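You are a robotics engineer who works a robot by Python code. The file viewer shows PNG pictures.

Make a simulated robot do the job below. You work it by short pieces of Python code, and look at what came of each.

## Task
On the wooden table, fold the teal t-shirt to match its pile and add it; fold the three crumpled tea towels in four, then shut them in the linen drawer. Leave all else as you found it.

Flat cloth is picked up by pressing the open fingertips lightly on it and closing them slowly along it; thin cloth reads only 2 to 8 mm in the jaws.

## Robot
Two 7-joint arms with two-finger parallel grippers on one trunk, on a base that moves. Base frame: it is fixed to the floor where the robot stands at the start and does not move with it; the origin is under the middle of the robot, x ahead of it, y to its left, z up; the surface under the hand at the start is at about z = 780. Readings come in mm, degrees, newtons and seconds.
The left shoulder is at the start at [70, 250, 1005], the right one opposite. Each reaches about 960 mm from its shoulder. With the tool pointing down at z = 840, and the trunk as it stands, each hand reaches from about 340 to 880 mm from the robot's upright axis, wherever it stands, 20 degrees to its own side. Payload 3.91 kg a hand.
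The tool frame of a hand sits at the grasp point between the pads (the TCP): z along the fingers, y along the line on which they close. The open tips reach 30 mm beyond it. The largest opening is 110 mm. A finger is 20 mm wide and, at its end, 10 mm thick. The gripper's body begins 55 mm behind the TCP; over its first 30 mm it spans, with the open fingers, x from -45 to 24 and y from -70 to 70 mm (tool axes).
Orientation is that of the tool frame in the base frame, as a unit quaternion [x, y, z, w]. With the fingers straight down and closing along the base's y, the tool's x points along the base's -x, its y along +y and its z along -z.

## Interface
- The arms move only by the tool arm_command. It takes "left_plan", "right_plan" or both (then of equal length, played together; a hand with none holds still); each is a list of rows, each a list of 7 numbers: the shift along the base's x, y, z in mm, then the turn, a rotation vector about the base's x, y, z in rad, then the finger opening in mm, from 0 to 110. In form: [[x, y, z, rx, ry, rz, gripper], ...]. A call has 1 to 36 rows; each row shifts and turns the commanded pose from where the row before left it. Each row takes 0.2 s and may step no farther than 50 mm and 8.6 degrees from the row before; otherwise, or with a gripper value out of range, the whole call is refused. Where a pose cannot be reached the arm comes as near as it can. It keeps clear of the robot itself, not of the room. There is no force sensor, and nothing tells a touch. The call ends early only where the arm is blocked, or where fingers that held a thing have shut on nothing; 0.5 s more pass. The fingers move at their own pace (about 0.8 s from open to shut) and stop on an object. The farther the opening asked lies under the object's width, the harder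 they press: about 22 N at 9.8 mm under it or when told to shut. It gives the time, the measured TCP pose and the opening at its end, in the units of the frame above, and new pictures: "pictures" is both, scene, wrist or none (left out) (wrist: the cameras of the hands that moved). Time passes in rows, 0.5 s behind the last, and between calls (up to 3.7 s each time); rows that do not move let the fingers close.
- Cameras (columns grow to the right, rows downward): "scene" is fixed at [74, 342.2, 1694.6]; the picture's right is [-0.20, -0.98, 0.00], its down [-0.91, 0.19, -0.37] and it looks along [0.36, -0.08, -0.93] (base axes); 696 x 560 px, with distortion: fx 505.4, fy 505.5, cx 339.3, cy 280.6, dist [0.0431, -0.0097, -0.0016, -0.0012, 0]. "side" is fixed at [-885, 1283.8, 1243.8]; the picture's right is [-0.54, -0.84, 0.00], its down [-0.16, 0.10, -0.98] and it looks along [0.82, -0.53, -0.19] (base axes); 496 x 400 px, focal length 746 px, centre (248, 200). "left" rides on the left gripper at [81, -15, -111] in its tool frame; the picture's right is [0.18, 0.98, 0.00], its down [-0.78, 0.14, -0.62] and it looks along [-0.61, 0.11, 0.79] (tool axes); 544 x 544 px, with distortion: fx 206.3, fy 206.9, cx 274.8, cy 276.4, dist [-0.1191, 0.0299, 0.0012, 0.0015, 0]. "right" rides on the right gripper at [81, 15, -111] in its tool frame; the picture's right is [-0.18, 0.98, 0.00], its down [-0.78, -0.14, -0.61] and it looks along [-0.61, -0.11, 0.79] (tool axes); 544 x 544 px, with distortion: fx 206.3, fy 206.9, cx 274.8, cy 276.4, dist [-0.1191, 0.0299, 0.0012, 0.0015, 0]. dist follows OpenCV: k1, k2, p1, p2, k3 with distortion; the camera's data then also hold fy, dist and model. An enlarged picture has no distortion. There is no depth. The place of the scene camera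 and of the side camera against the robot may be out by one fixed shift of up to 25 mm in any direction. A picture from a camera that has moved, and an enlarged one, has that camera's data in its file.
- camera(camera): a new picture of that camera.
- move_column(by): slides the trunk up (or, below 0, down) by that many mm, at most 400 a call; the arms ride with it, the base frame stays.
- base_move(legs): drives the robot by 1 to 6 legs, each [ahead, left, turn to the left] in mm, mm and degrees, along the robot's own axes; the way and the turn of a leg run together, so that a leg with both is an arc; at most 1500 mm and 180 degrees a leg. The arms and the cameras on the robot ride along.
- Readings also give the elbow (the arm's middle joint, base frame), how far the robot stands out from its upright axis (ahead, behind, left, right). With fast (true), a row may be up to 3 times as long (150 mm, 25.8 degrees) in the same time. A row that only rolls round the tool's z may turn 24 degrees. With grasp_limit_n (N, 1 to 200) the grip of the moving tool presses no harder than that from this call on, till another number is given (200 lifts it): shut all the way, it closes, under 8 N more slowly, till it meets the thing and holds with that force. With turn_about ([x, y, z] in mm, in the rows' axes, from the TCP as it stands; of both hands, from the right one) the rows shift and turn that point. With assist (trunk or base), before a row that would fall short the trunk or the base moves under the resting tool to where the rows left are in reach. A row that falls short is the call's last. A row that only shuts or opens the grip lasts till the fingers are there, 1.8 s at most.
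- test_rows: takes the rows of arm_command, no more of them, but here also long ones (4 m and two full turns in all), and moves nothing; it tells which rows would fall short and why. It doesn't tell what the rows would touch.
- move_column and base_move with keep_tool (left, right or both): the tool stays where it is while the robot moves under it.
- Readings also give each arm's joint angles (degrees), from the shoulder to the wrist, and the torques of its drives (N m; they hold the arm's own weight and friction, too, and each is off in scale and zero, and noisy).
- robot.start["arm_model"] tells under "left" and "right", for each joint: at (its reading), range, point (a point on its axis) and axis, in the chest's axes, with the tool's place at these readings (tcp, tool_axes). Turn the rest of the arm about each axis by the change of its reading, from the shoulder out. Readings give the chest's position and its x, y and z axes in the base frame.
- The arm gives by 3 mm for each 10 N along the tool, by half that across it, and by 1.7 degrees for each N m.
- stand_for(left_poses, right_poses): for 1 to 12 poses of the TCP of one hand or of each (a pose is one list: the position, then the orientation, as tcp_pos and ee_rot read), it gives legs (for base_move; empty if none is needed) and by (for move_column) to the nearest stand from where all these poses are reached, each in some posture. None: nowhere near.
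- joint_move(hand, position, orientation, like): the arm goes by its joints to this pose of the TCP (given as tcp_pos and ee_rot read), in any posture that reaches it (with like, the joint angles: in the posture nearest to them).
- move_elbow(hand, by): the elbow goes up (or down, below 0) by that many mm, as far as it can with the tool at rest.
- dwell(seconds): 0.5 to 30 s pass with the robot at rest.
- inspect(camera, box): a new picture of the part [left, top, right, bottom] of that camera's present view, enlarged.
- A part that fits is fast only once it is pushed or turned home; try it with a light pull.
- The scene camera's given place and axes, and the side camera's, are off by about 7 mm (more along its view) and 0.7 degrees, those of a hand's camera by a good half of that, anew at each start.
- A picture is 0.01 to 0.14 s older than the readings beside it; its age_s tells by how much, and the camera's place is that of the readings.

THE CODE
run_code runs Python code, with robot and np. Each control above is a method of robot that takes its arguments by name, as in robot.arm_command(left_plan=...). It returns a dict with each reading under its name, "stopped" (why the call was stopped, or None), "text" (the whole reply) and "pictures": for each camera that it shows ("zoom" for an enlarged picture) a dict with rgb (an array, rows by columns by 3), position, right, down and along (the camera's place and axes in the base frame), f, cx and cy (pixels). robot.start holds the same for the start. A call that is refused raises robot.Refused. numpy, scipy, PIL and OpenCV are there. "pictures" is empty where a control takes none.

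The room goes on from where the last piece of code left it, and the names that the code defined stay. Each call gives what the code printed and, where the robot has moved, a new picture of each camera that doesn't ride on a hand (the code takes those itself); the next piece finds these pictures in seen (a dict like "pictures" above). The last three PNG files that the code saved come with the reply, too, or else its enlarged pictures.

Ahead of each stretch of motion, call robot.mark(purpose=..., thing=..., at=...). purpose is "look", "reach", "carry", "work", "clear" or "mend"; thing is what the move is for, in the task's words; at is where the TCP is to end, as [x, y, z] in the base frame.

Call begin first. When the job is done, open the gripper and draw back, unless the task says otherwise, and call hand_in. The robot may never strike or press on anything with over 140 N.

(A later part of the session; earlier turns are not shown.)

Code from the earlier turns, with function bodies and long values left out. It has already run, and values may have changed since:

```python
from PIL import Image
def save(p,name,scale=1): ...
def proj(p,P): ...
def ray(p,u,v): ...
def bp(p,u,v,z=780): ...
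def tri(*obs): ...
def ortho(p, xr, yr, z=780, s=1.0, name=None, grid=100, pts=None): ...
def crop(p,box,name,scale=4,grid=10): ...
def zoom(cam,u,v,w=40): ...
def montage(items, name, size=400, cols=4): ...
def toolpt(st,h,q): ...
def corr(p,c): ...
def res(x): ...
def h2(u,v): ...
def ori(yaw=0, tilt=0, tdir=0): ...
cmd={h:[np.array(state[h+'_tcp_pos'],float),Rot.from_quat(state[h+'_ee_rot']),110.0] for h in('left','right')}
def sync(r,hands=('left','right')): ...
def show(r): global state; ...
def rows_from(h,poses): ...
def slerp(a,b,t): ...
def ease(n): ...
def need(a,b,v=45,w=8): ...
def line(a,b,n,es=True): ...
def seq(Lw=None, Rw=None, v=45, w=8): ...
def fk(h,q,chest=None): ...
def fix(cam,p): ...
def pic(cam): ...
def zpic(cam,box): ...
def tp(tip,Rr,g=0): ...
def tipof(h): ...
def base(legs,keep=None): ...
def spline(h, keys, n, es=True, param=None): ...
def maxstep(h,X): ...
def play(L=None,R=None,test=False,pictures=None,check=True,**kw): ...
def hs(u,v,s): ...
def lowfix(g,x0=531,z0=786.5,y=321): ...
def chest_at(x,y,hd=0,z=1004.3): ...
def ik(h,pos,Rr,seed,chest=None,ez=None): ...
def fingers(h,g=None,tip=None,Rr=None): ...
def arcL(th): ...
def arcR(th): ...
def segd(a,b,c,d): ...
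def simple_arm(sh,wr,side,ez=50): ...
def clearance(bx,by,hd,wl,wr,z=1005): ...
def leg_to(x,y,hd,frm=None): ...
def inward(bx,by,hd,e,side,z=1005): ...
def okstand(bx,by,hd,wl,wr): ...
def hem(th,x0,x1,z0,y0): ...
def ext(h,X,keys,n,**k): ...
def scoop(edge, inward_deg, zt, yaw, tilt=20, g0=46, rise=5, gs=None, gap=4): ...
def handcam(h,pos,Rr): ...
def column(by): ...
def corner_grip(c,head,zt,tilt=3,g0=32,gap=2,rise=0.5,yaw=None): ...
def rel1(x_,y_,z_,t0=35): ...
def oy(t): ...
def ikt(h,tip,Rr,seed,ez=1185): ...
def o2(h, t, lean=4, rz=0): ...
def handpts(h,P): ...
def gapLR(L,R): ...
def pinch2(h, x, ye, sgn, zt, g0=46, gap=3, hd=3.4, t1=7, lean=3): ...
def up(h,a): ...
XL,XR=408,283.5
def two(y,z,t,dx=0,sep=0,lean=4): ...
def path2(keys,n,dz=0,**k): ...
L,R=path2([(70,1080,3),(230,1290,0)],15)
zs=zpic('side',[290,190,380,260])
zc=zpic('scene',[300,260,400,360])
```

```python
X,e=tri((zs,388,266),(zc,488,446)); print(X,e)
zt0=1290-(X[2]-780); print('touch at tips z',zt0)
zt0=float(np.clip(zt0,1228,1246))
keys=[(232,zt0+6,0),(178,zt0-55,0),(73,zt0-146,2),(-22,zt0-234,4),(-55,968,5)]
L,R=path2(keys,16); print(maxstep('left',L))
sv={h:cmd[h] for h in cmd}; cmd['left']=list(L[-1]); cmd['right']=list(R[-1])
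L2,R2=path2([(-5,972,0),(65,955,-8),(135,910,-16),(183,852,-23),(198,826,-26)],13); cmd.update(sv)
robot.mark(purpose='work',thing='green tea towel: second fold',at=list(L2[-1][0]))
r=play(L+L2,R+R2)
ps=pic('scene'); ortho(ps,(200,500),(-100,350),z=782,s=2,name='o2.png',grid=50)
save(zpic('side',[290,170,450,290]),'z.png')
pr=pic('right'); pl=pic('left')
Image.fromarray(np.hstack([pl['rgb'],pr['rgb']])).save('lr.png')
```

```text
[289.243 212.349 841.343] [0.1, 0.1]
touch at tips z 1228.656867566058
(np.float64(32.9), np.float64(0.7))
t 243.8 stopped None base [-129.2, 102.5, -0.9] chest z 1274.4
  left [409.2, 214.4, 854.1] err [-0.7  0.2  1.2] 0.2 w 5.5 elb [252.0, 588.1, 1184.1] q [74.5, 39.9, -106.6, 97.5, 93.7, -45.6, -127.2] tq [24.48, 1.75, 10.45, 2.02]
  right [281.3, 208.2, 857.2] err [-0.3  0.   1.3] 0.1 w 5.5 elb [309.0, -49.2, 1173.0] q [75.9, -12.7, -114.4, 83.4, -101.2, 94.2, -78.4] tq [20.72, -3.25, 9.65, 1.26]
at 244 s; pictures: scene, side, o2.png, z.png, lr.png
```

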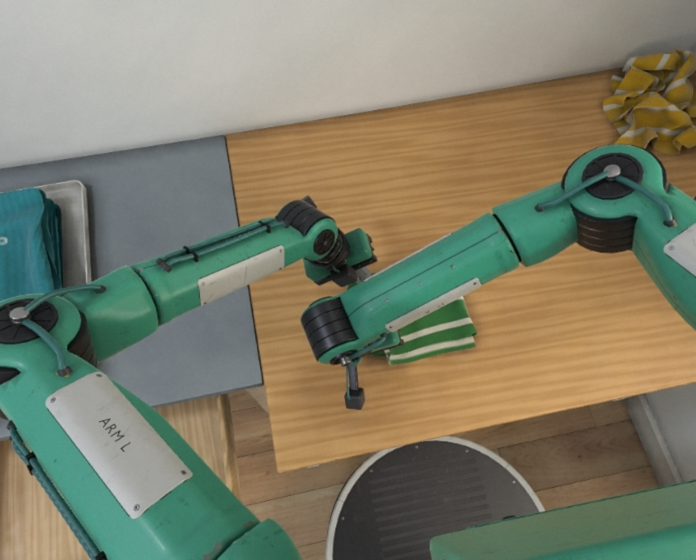

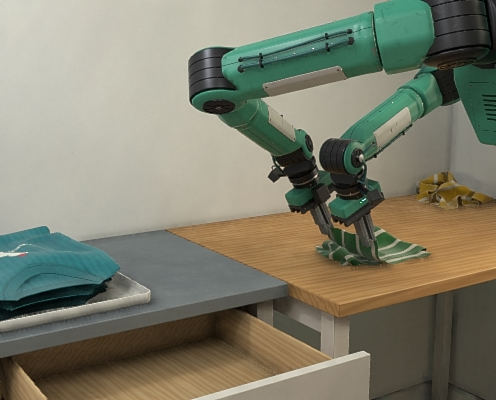

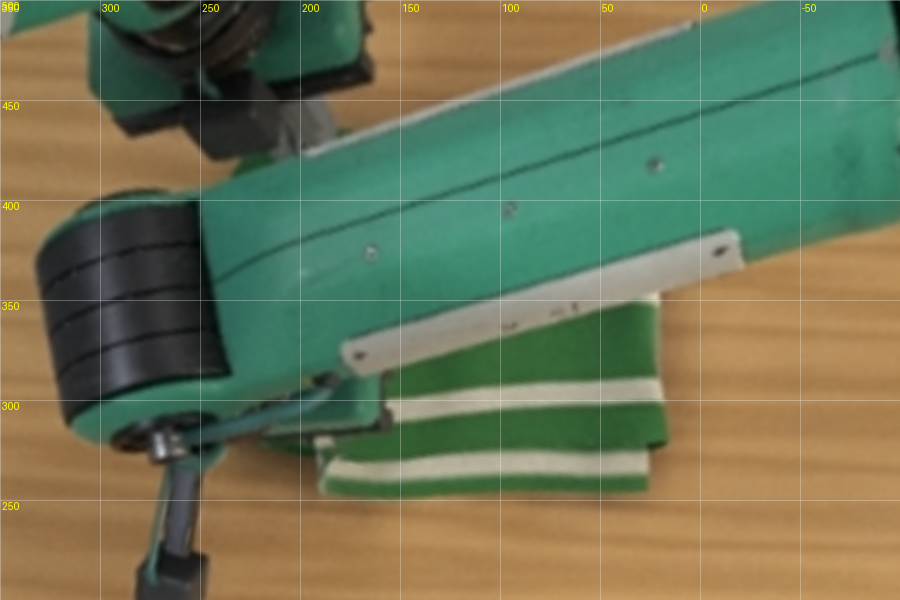

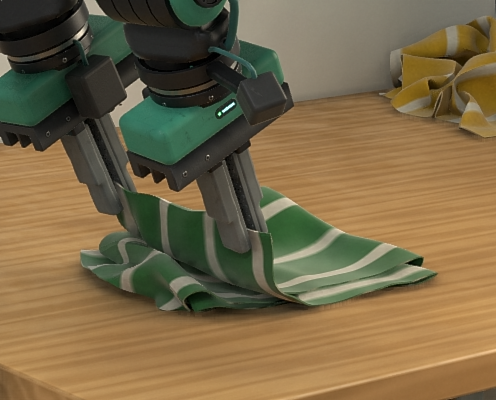

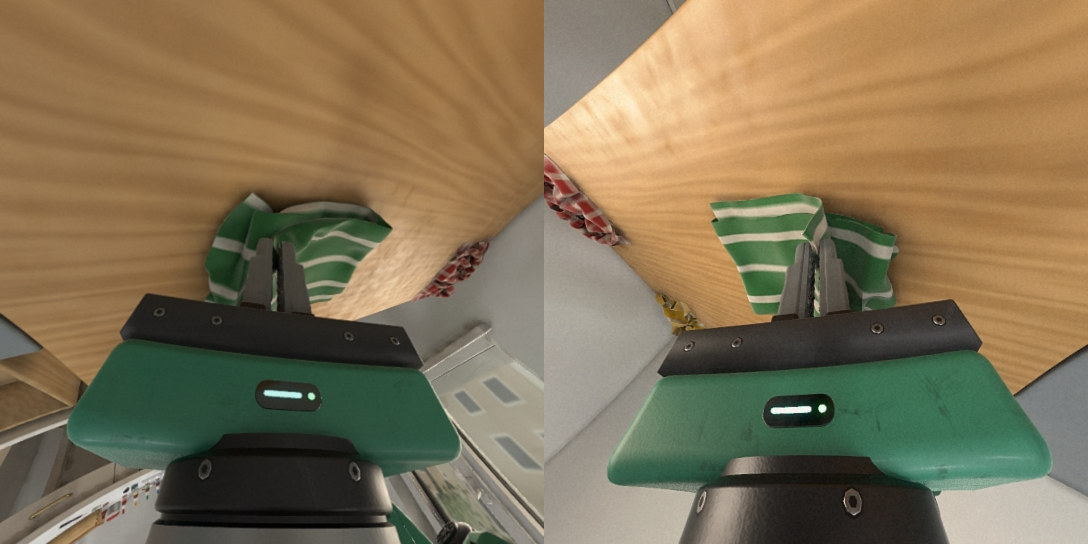

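```python
a=ortho(pr,(220,460),(-30,300),z=784,s=3,name='or.png',grid=20,pts=fingers('right'))
b=ortho(pl,(220,460),(-30,300),z=784,s=3,name='ol.png',grid=20,pts=fingers('left'))
save(zpic('side',[305,215,395,285]),'z.png')
```

```text
at 244 s; pictures: or.png, ol.png, z.png
```

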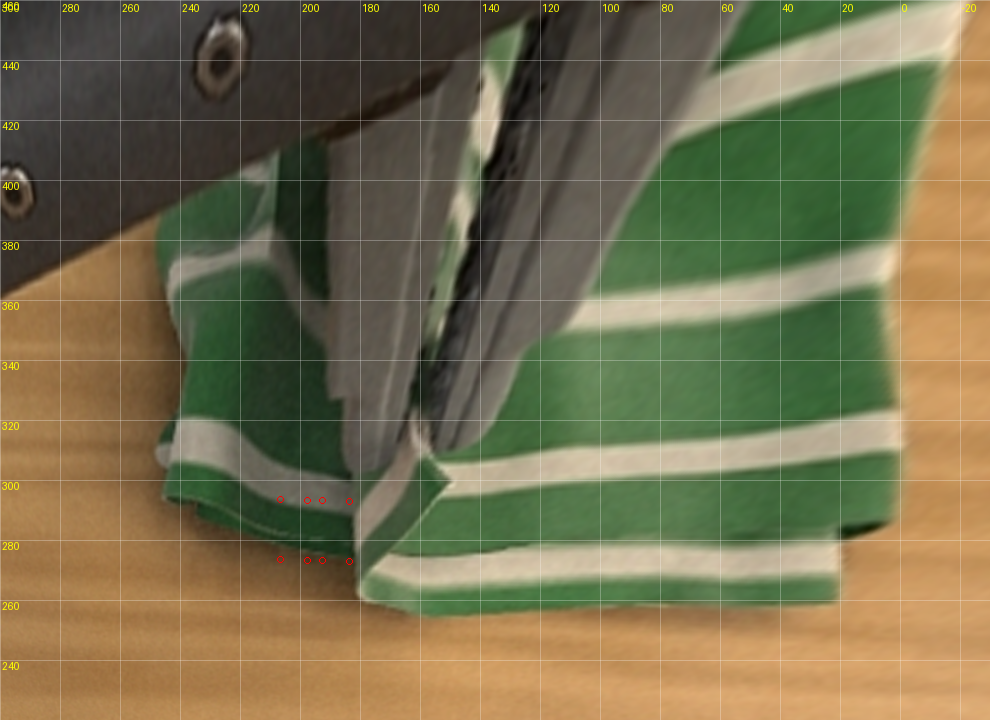

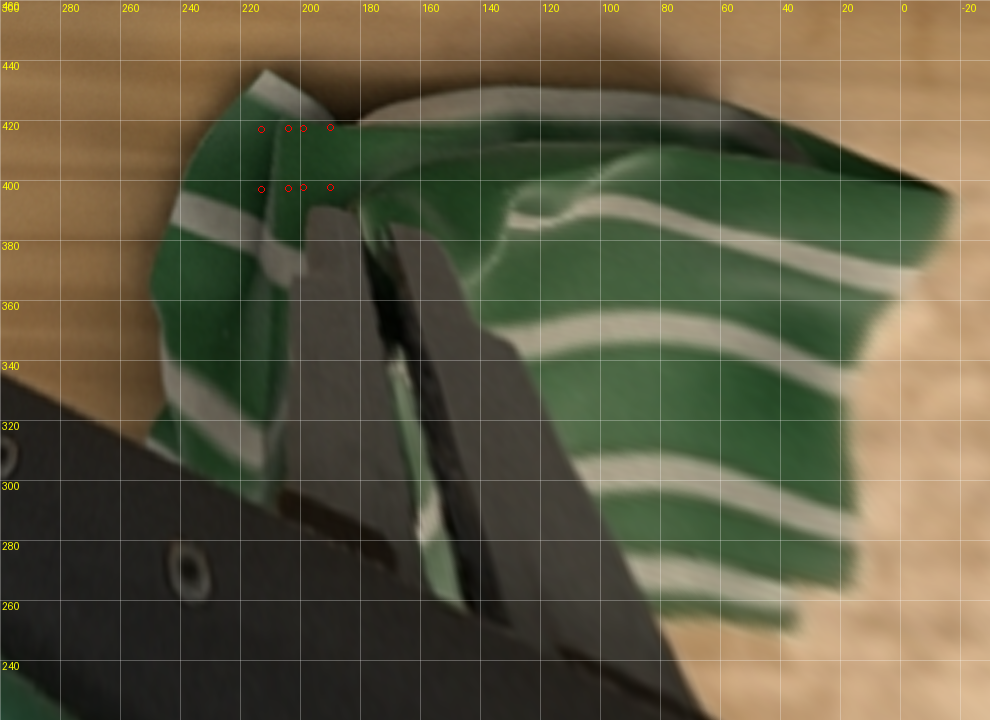

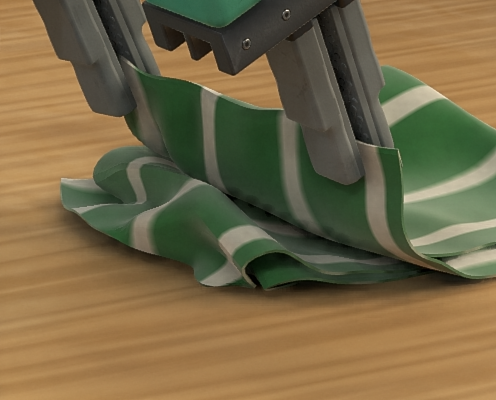

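```python
def two(y,z,t,dx=0,g=0,sep=0,lean=4,sk=3):
    return tp([XL+dx+sep/2,y+sk,z],o2('left',t,lean),g),tp([XR+dx-sep/2,y-sk,z+3],o2('right',t,lean),g)
def rows2(keys,**k): 
    X=[two(*q,**k) for q in keys]; return [x[0] for x in X],[x[1] for x in X]
def rel2(y,z,t,dx=0,**k):
    s=-np.sign(t); T=abs(t)
    return rows2([(y+s*a,z+b,-s*(T-c),dx,g) for a,b,c,g in((0,3,1,14),(3,6,4,26),(17,8,11,28),(28,13,18,28),(30,32,24,30))],**k)
L,R=rows2([(202,819,-28,5),(207,808,-30,10),(215,797,-32,12),(224,792.5,-32,12)],sk=0)
l2,r2=rel2(224,792.5,-32,12,sk=0); L+=l2; R+=r2
print(maxstep('left',L)); 
robot.mark(purpose='work',thing='green tea towel: lay the edge down and let go',at=list(L[-1][0]))
r=play(L,R)
pr=pic('right'); pl=pic('left')
ortho(pr,(220,460),(-30,300),z=788,s=2.5,name='or.png',grid=20); ortho(pl,(220,460),(-30,300),z=788,s=2.5,name='ol.png',grid=20)
save(zpic('side',[305,195,445,295]),'z.png')
```

```text
(np.float64(19.6), np.float64(7.0))
t 246.7 stopped None base [-129.2, 102.5, -0.9] chest z 1274.4
  left [421.1, 258.6, 855.3] err [-1.   0.4  1.2] 0.2 w 28.3 elb [270.1, 573.2, 1213.9] q [80.7, 37.2, -112.2, 96.7, 86.0, -58.3, -118.7] tq [24.71, 0.83, 10.65, 1.02]
  right [293.0, 258.6, 858.1] err [-0.4  0.4  1. ] 0.4 w 31.0 elb [312.1, -64.0, 1168.1] q [75.2, -10.4, -110.2, 84.7, -106.3, 80.5, -79.8] tq [21.48, -3.12, 9.24, 1.51]
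at 247 s; pictures: scene, side, or.png, ol.png, z.png
```

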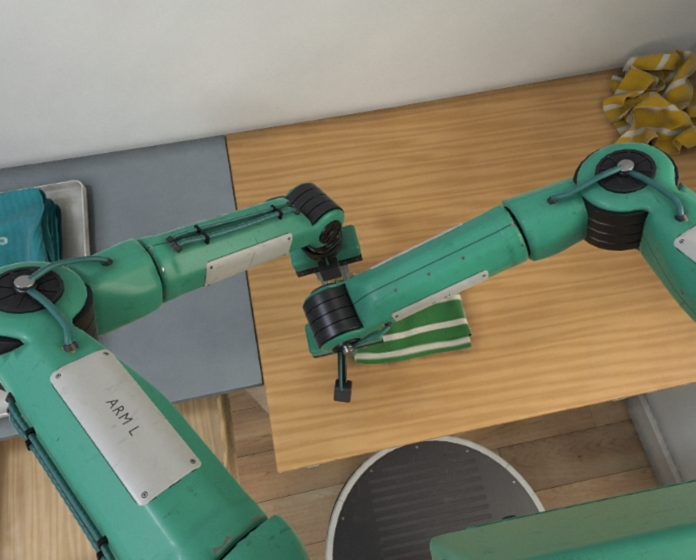

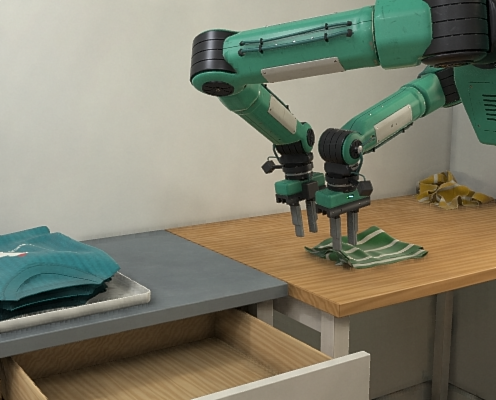

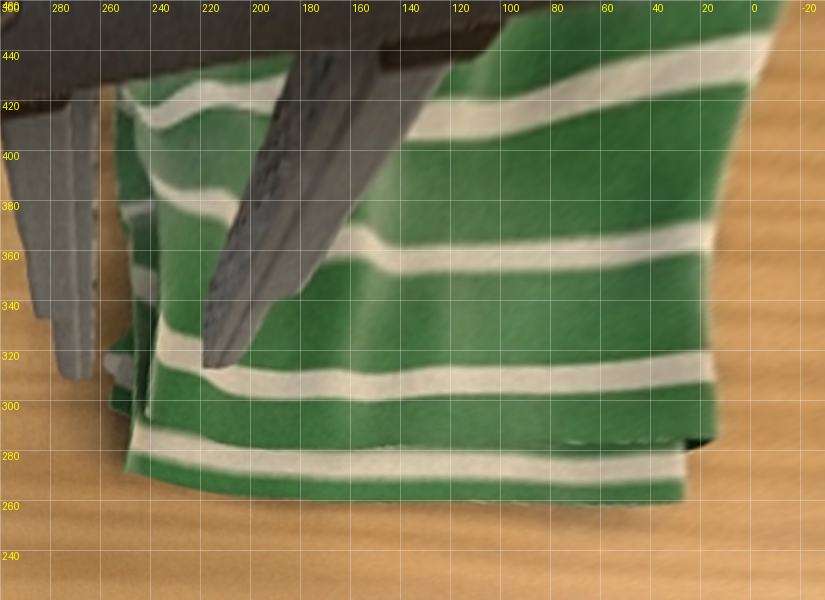

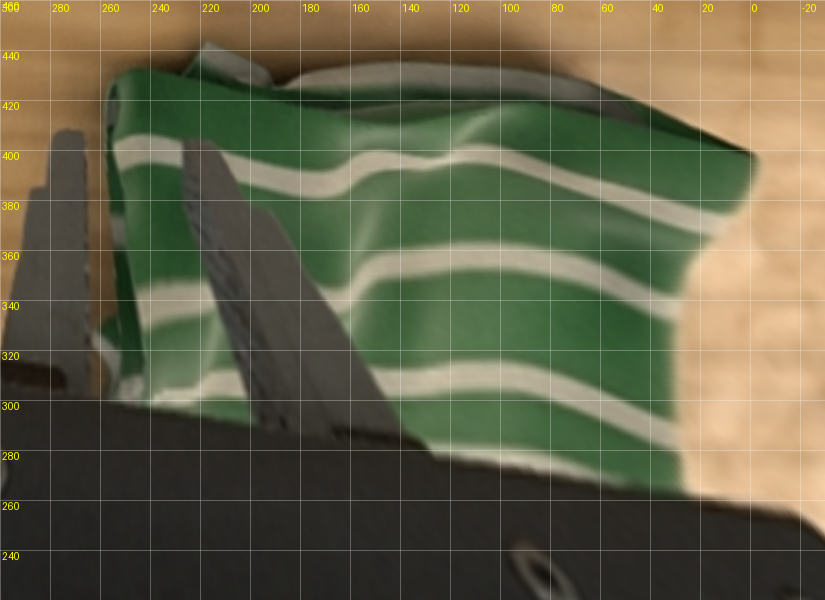

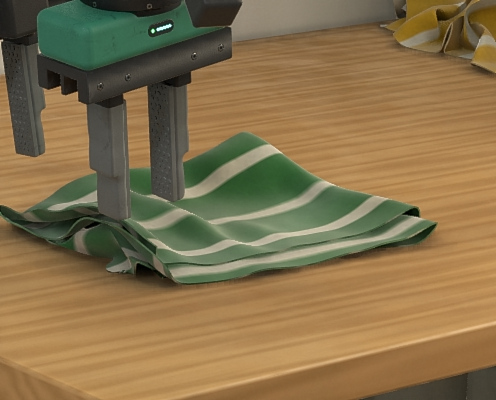

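```python
zs=zpic('side',[305,195,445,295]); zr=zpic('right',[120,150,320,350]); zl=zpic('left',[240,150,440,350])
save(zr,'zr.png'); save(zl,'zl.png')
ps=pic('scene'); ortho(ps,(200,500),(-100,350),z=788,s=2,name='o2.png',grid=50)
```

```text
at 247 s; pictures: zr.png, zl.png, o2.png
```

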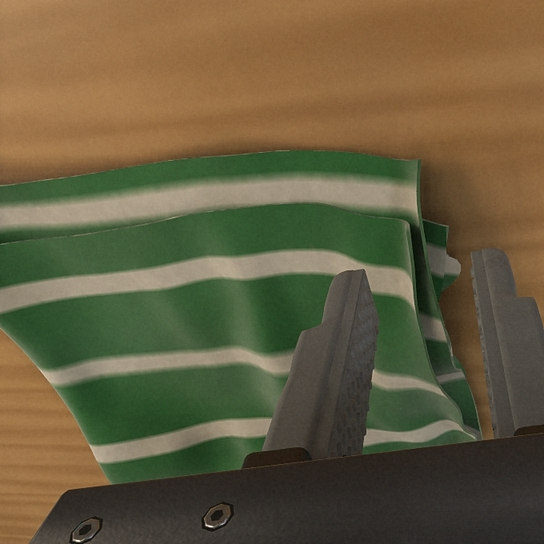

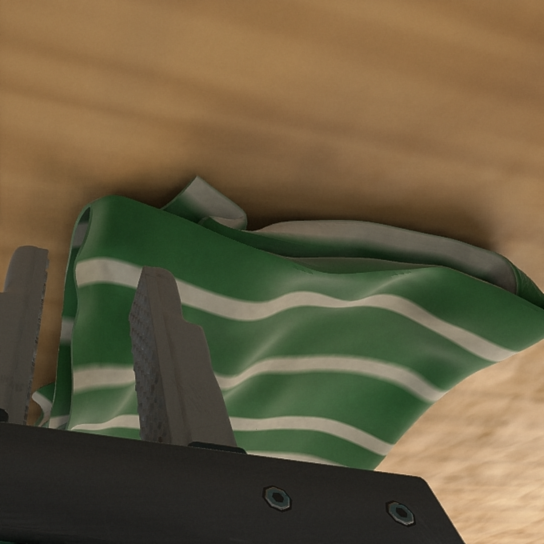

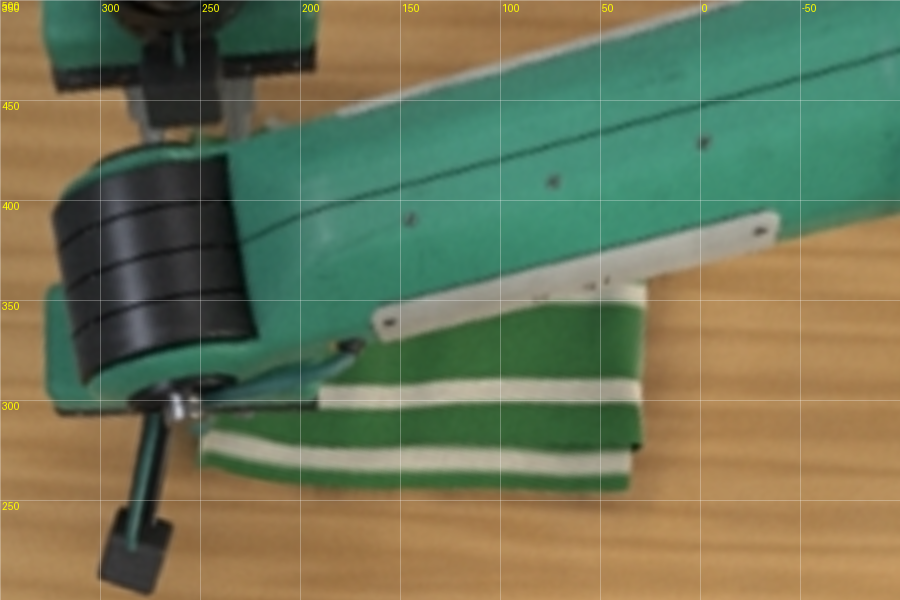

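```python
aL,cL=pinch2('left',404,26,1,776.3,g0=52,hd=7,t1=14,lean=5); aR,cR=pinch2('right',290,24,1,779.8,g0=52,hd=7,t1=14,lean=5)
m=two(190,858,-2,8,40,lean=5)
L=spline('left',[m[0],aL(52,58)],9); R=spline('right',[m[1],aR(52,58)],9); print(gapLR(L,R))
robot.mark(purpose='reach',thing='folded green tea towel',at=list(aL(52)[0]))
r=play(L,R)
pr=pic('right'); pl=pic('left')
ortho(pr,(230,370),(-20,130),z=786,s=4,name='or.png',grid=20,pts=fingers('right')); ortho(pl,(330,470),(-20,130),z=786,s=4,name='ol.png',grid=20,pts=fingers('left'))
save(zpic('side',[305,195,445,295]),'z.png')
```

```text
[46, 48, 49, 48, 47, 45, 42, 39, 38]
t 249.7 stopped None base [-129.2, 102.5, -0.9] chest z 1274.7
  left [406.0, 45.5, 868.2] err [-0.6  0.1  0.7] 0.1 w 51.4 elb [338.0, 353.0, 1211.1] q [81.9, 3.9, -112.5, 80.2, 89.1, -73.1, -101.8] tq [27.99, -0.7, 10.39, 0.56]
  right [287.0, 42.7, 872.0] err [-0.4 -0.7  1. ] 0.4 w 52.3 elb [286.9, -323.1, 1195.1] q [78.5, 27.6, -113.7, 118.4, -120.4, 64.8, -81.1] tq [20.52, 1.0, 8.04, 2.62]
at 250 s; pictures: scene, side, or.png, ol.png, z.png
```

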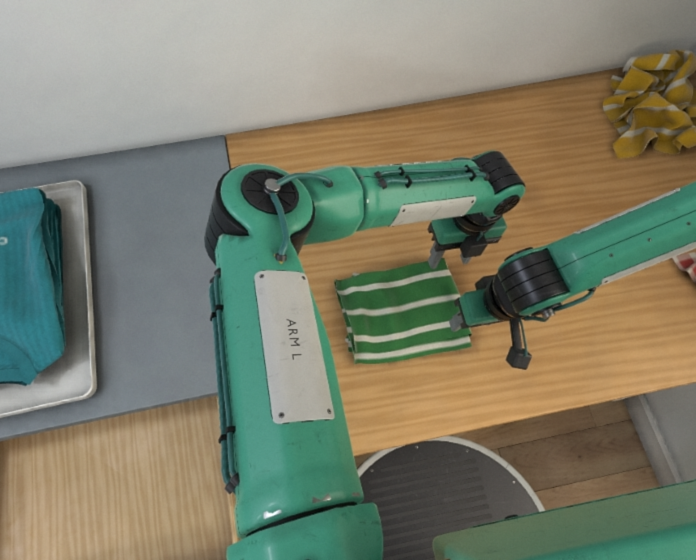

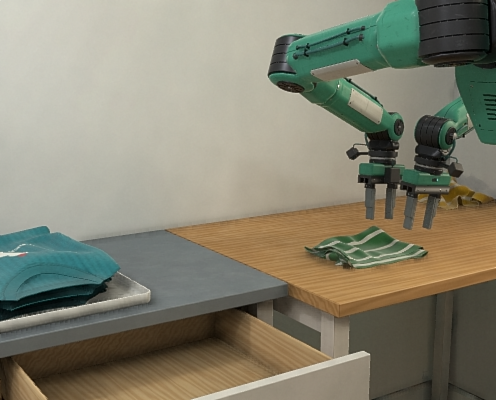

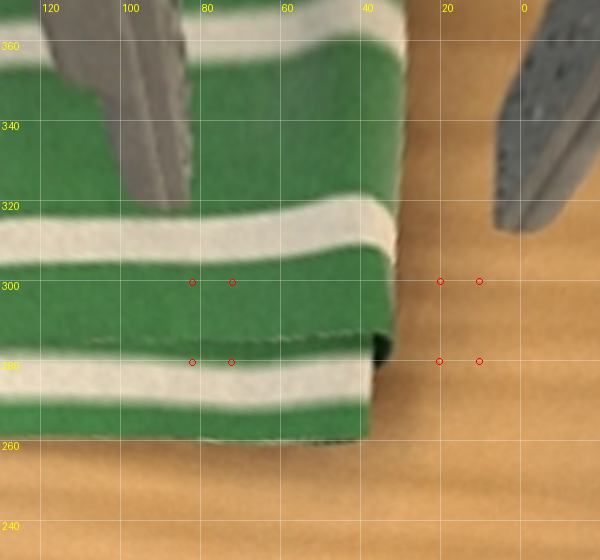

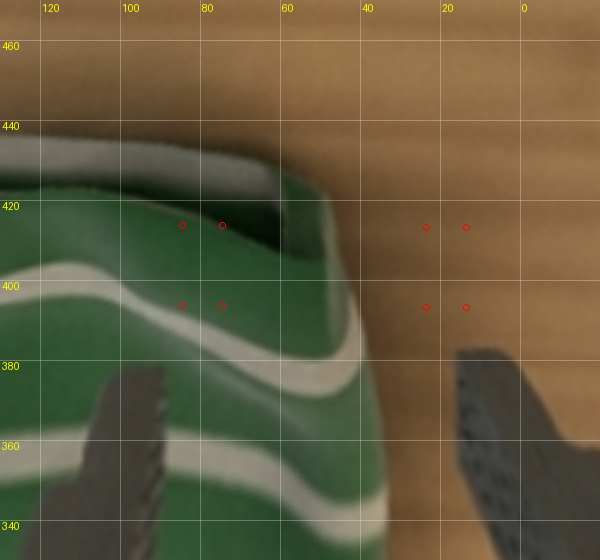

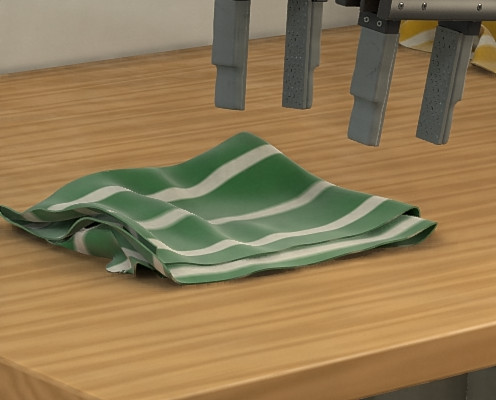

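```python
aL,cL=pinch2('left',408,38,1,776.3,g0=52,hd=7,t1=14,lean=5); aR,cR=pinch2('right',291,30,1,779.8,g0=52,hd=7,t1=14,lean=5)
L=line(cmd['left'],aL(52,7),4)+[aL(52,2),aL(52)]; R=line(cmd['right'],aR(52,7),4)+[aR(52,2),aR(52)]
r=play(L+cL,R+cR)
save(zpic('left',[180,150,380,350]),'zl.png'); save(zpic('right',[180,150,380,350]),'zr.png'); save(zpic('side',[320,190,440,280]),'z.png')
```

```text
t 253.0 stopped None base [-129.2, 102.6, -0.9] chest z 1275.0
  left [409.4, 68.9, 812.2] err [-1.1 -1.5  3.9] 0.3 w 6.2 elb [331.0, 332.1, 1181.1] q [77.7, 0.7, -117.2, 72.8, 86.8, -75.4, -104.2] tq [25.47, -1.26, 7.24, -0.76]
  right [287.0, 60.0, 815.4] err [-1.5 -2.4  3.6] 0.4 w 11.3 elb [274.2, -322.9, 1149.9] q [71.2, 27.5, -114.4, 112.3, -127.1, 54.7, -83.4] tq [17.18, -0.74, 7.59, 3.79]
at 253 s; pictures: scene, side, zl.png, zr.png, z.png
```

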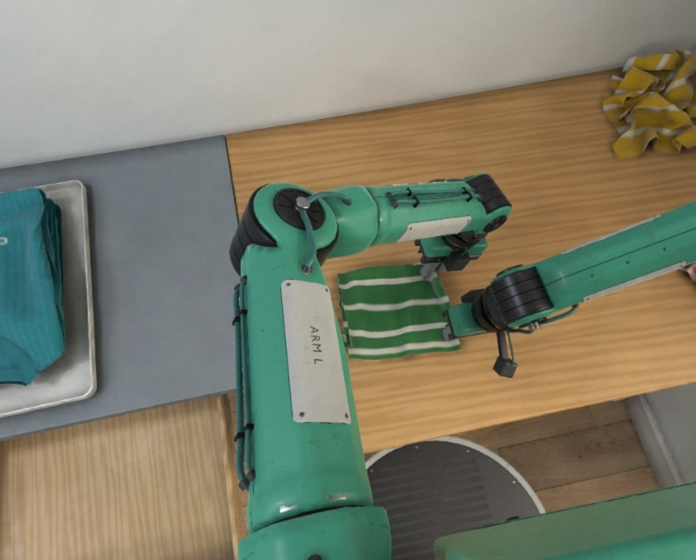

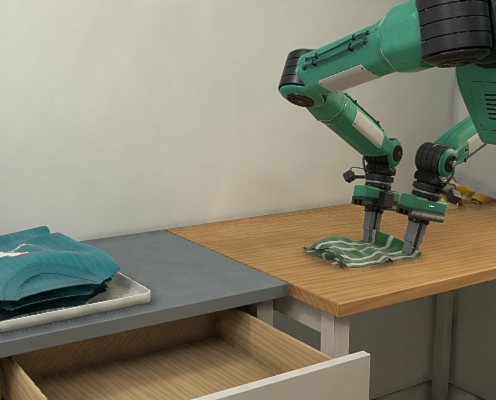

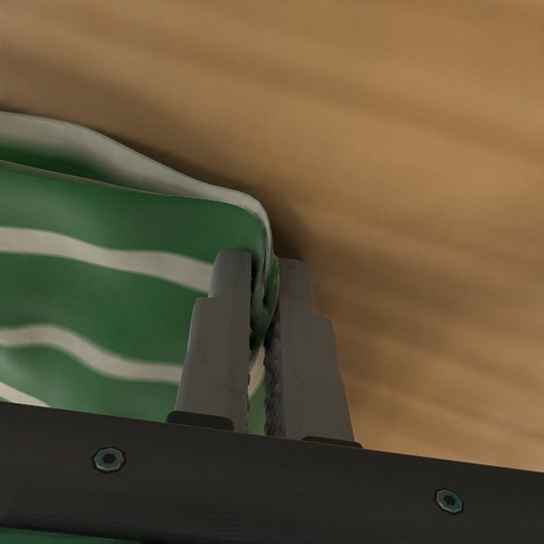

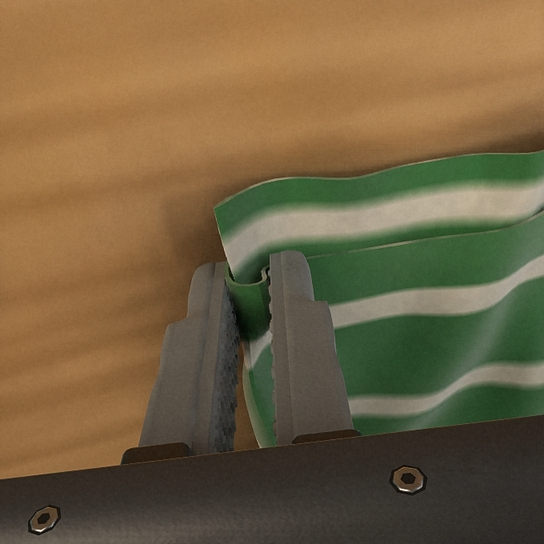

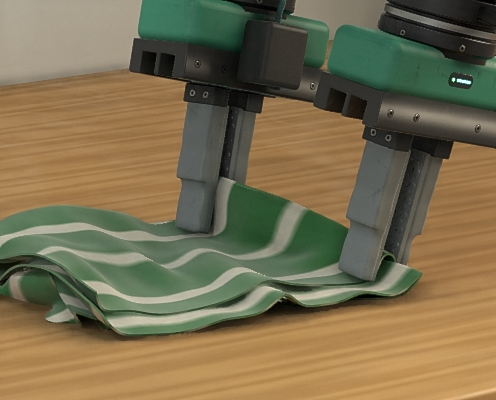

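```python
XL,XR=408,291
def two(y,z,t,dx=0,g=0,sep=0,lean=5,sk=4):
    return tp([XL+dx+sep/2,y+sk,z],o2('left',t,lean),g),tp([XR+dx-sep/2,y-sk,z+3],o2('right',t,lean),g)
a,b=two(84,835,12)
robot.mark(purpose='carry',thing='folded green tea towel to the linen drawer',at=list(a[0]))
r=play(line(cmd['left'],a,4),line(cmd['right'],b,4))
save(zpic('left',[130,120,430,420]),'zl.png'); save(zpic('right',[130,120,430,420]),'zr.png'); save(zpic('side',[320,180,440,280]),'z.png')
```

```text
t 254.9 stopped None base [-129.2, 102.5, -0.9] chest z 1274.0
  left [410.7, 81.4, 866.1] err [ 0.1 -0.4  1.9] 0.1 w 4.3 elb [339.0, 363.8, 1218.0] q [83.2, 5.3, -115.0, 81.1, 89.1, -76.5, -102.4] tq [27.95, -0.87, 10.29, -0.14]
  right [287.8, 73.1, 868.1] err [-0.6 -0.7  0.9] 0.5 w 10.8 elb [287.0, -314.8, 1178.1] q [75.9, 26.3, -111.5, 116.8, -122.0, 60.8, -81.2] tq [19.93, -0.22, 8.72, 2.82]
at 255 s; pictures: scene, side, zl.png, zr.png, z.png
```

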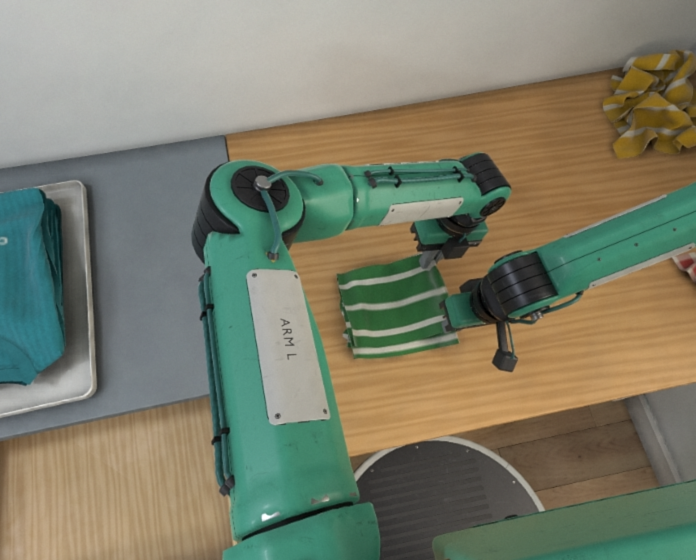

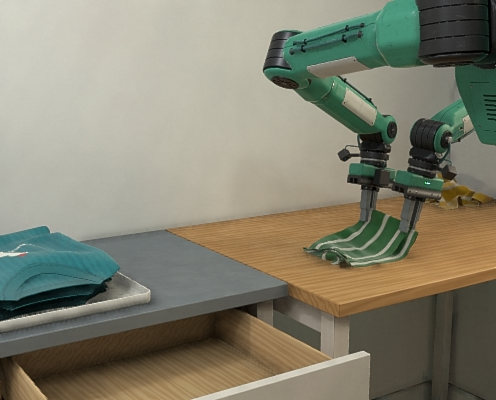

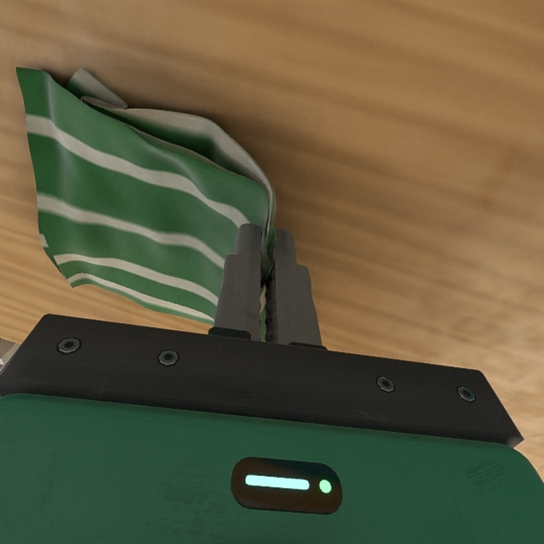

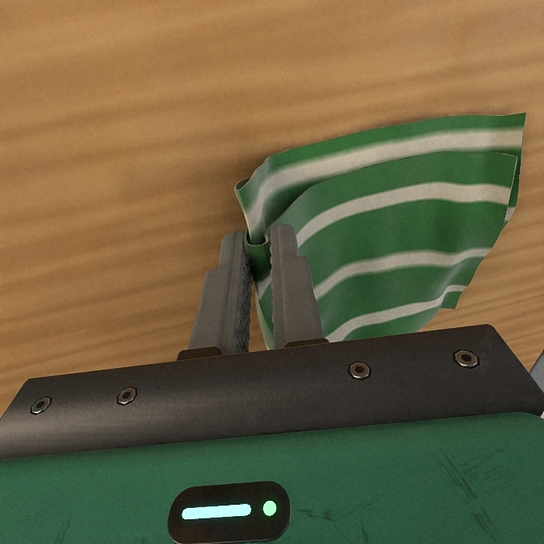

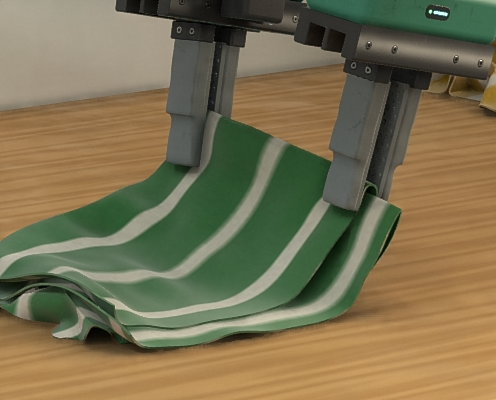

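```python
L,R=path2([(130,930,6),(235,1030,0)],10); print(maxstep('left',L))
robot.mark(purpose='carry',thing='folded green tea towel to the linen drawer',at=list(L[-1][0]))
r=play(L,R)
save(zpic('right',[130,120,430,420]),'zr.png'); save(zpic('side',[260,80,460,280]),'z.png')
```

```text
(np.float64(29.3), np.float64(1.6))
t 258.1 stopped None base [-129.2, 102.5, -0.9] chest z 1274.8
  left [410.7, 239.9, 1060.8] err [0.1 0.9 0.9] 0.2 w 4.3 elb [274.0, 570.9, 1322.0] q [99.0, 36.9, -104.8, 106.5, 99.0, -81.0, -111.6] tq [25.36, -1.33, 11.2, -0.5]
  right [287.7, 231.2, 1064.0] err [-0.7  0.2  1.1] 0.5 w 10.8 elb [335.1, -130.9, 1297.0] q [93.5, -0.6, -95.9, 104.6, -93.4, 84.7, -75.0] tq [22.25, 1.56, 10.27, -0.34]
at 258 s; pictures: scene, side, zr.png, z.png
```

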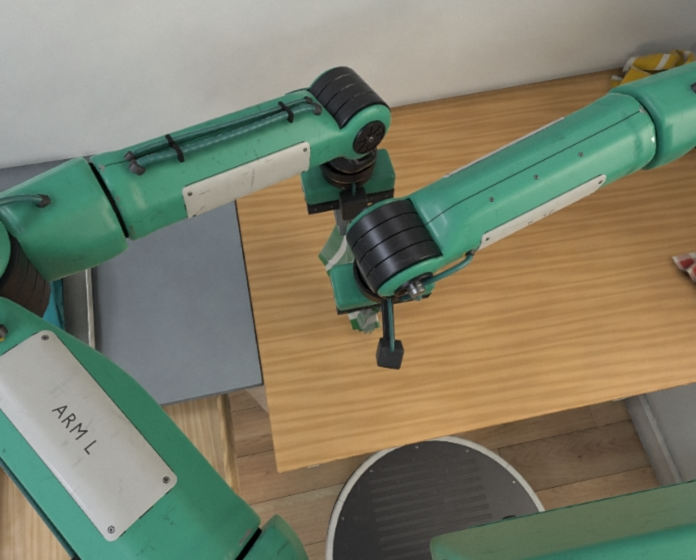

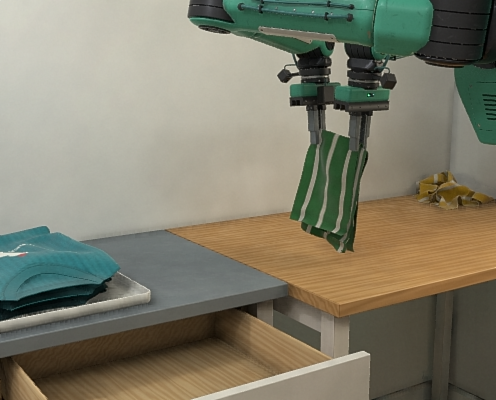

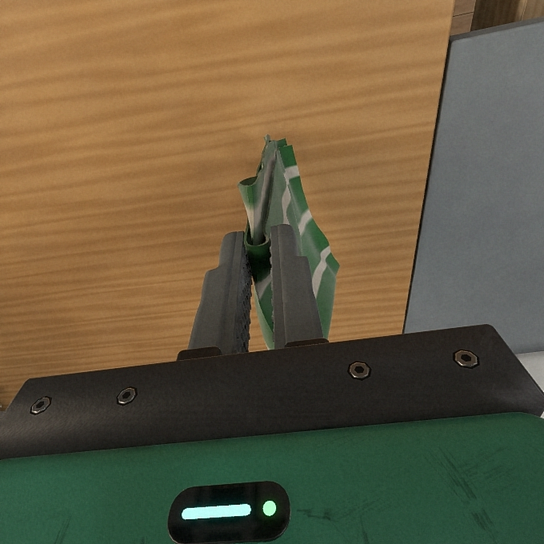

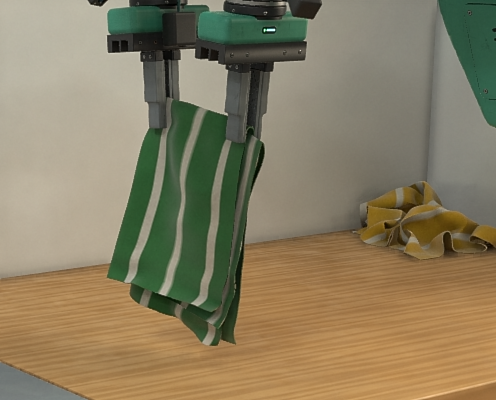

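```python
l1=leg_to(-335,330,0); l2=leg_to(-383,785,0,frm=(-335,330,0))
robot.mark(purpose='carry',thing='folded green tea towel to the linen drawer',at=[152,930,1060])
r=base([l1,l2])
pr=pic('right'); pl=pic('left')
ortho(pr,(-120,320),(450,1050),z=723,s=1.5,name='or.png',grid=50,pts=fingers('right')); ortho(pl,(-120,320),(450,1050),z=723,s=1.5,name='ol.png',grid=50,pts=fingers('left'))
```

```text
t 263.3 stopped None base [-389.8, 784.6, 0.2] chest z 1273.3
  left [150.2, 931.9, 1060.6] err [0. 0. 0.] 0.0 w 4.3 elb [6.9, 1259.1, 1326.8] q [100.2, 36.8, -106.2, 106.6, 99.7, -79.8, -111.8] tq [24.79, -1.69, 11.57, -1.07]
  right [27.5, 921.1, 1063.7] err [0. 0. 0.] 0.0 w 10.8 elb [81.2, 560.1, 1297.1] q [93.6, -0.8, -95.8, 104.2, -92.9, 85.1, -75.3] tq [22.04, 3.2, 10.61, -0.6]
at 263 s; pictures: scene, side, or.png, ol.png
```

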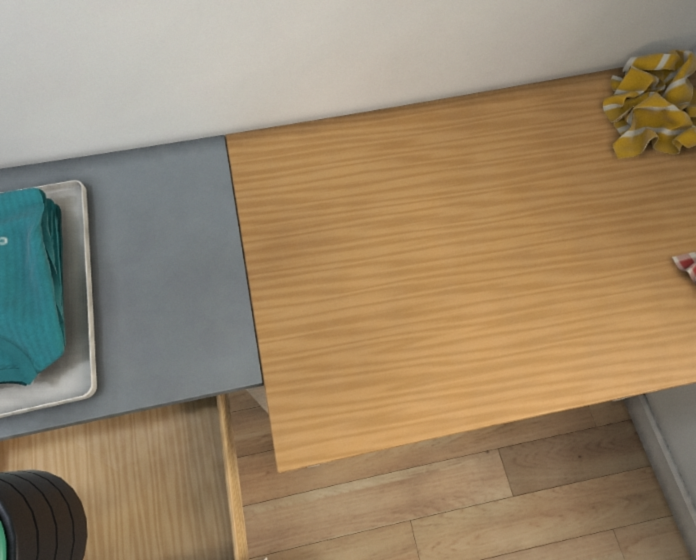

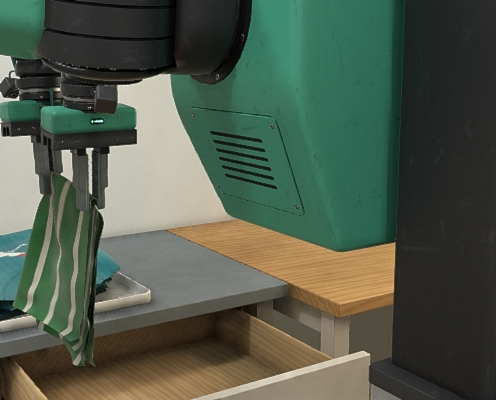

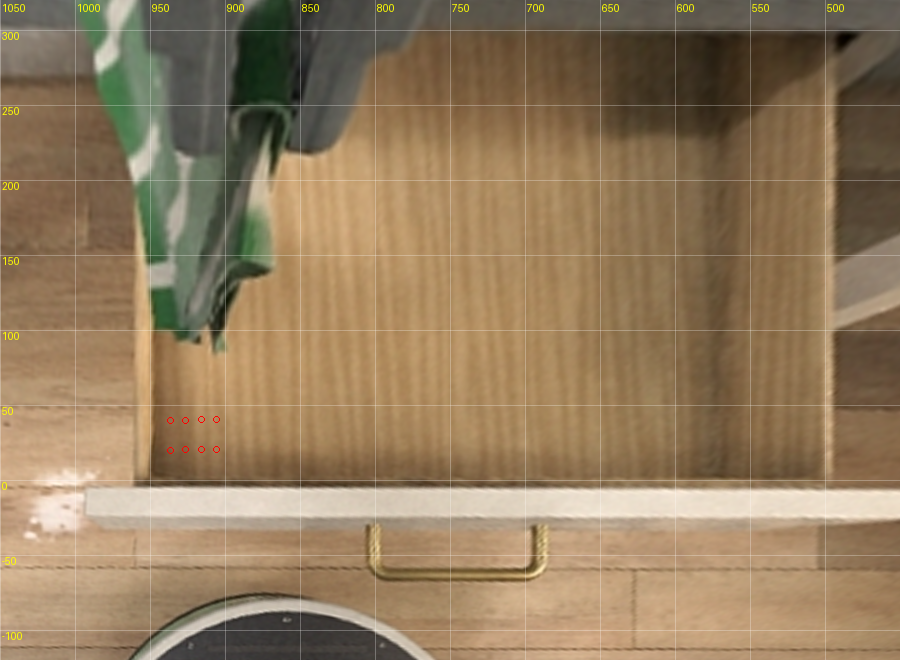

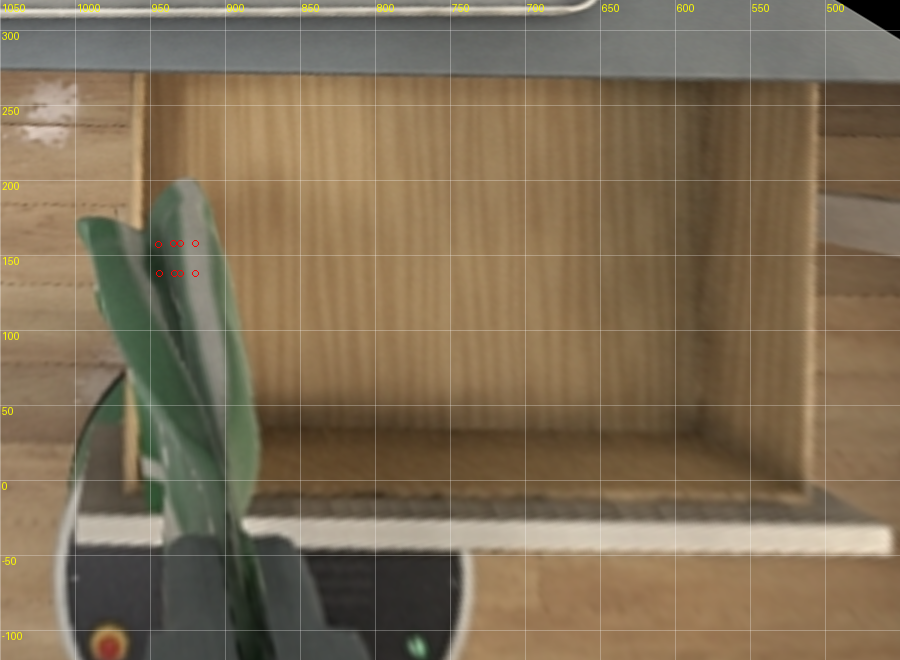

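```python
XL,XR=156,39
F=636+1
keys=[(892,985,0),(889,F+244,0),(835,F+186,2),(760,F+112,6),(700,F+50,12),(668,F+17,18)]
L,R=path2(keys,20); print(maxstep('left',L)); play(L,R,test=True)
```

```text
(np.float64(28.1), np.float64(3.2))
left hand would fall short: row 19, 20 (row 19: the arm would meet the robot's body; short by 4.0 mm and 1.0 degrees; the last pose is in reach with the trunk moved by -450.0 mm; with assist the robot looks for a place from which the rows are in reach)
at 266 s; pictures: scene, side
```

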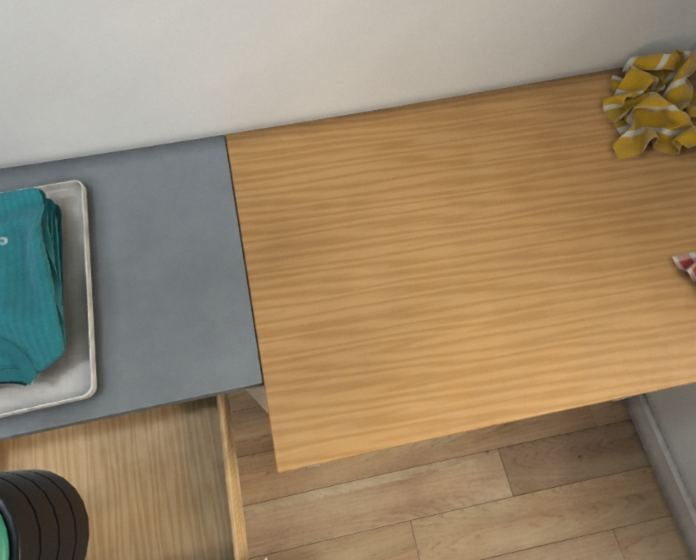

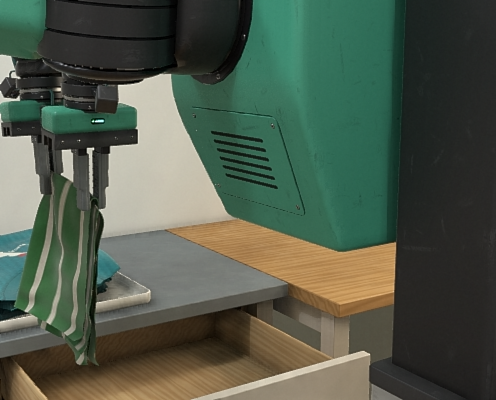

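```python
keys=[(889,F+244,0),(835,F+186,2),(760,F+112,6),(700,F+50,12),(668,F+17,18),(640,F+25,10),(640,F+80,5)]
L,R=path2(keys,20,dz=125); play(L,R,test=True)
```

```text
every row is in reach
at 266 s; pictures: scene, side
```

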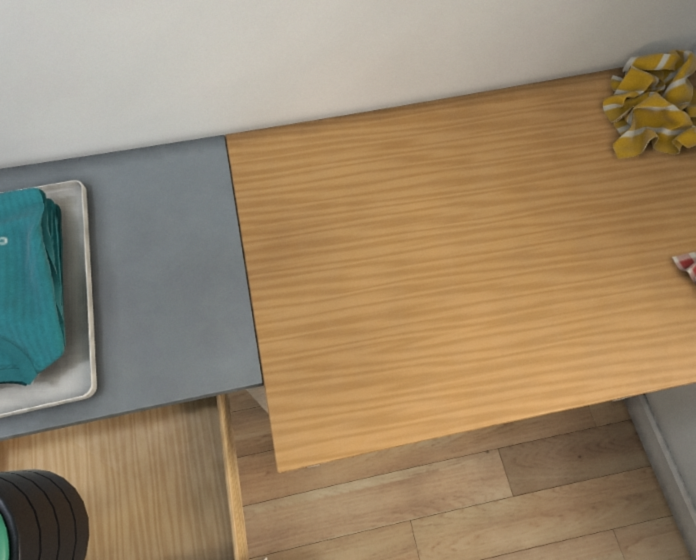

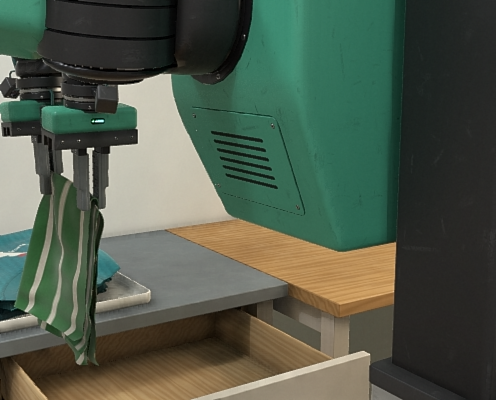

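```python
robot.mark(purpose='carry',thing='folded green tea towel into the linen drawer',at=list(two(652,F+20,18)[0][0]))
L,R=path2([(893,1022,0)],3); play(L,R)
column(-125)
z0=F+240
keys=[(885,z0+4,0),(852,z0-8,0),(808,z0-42,2),(740,z0-112,6),(686,z0-178,12),(655,F+22,18)]
L,R=path2(keys,15); print(maxstep('left',L))
r=play(L,R)
pr=pic('right'); pl=pic('left')
Image.fromarray(np.hstack([pl['rgb'],pr['rgb']])).save('lr.png')
ortho(pl,(-60,280),(560,980),z=645,s=2,name='ol.png',grid=50)
```

```text
t 266.9 stopped None base [-389.8, 784.5, 0.2] chest z 1273.4
  left [158.8, 895.6, 1051.6] err [ 0.2 -1.4 -0.3] 0.2 w 4.3 elb [27.0, 1227.8, 1319.8] q [98.5, 31.7, -105.3, 103.2, 99.4, -79.6, -111.0] tq [26.15, 0.15, 11.63, -0.35]
  right [36.2, 887.4, 1054.8] err [-0.2 -1.6 -0.1] 0.1 w 10.8 elb [82.0, 526.0, 1293.0] q [93.0, 4.1, -96.8, 108.0, -94.4, 84.0, -75.7] tq [22.43, 0.32, 10.12, -0.05]
t 269.0 stopped None base [-389.8, 784.5, 0.2] chest z 1151.3
  left [157.8, 896.6, 927.8] err [0. 0. 0.] 0.0 w 4.3 elb [27.1, 1227.9, 1198.0] q [98.5, 31.7, -105.8, 103.2, 99.4, -79.2, -111.0] tq [25.95, -0.76, 10.95, -0.48]
  right [35.4, 888.4, 930.9] err [0. 0. 0.] 0.0 w 10.8 elb [82.1, 525.8, 1167.9] q [92.7, 4.0, -96.8, 107.8, -94.7, 84.1, -75.7] tq [21.72, 0.71, 9.52, -0.48]
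(np.float64(25.7), np.float64(2.8))
t 273.1 stopped None base [-389.8, 784.5, 0.2] chest z 1147.5
  left [158.5, 647.3, 686.7] err [ 0.  -2.4 -0.7] 0.4 w 4.3 elb [38.8, 894.0, 1036.0] q [74.1, -18.0, -117.8, 49.2, 90.9, -81.5, -110.3] tq [26.0, -3.71, 7.49, -0.56]
  right [37.7, 641.0, 689.0] err [ 1.2 -0.7 -1.4] 0.4 w 10.8 elb [-41.0, 262.0, 1045.1] q [71.3, 45.3, -115.3, 116.8, -126.0, 45.3, -95.8] tq [16.19, 2.62, 7.83, 3.76]
at 273 s; pictures: scene, side, lr.png, ol.png
```

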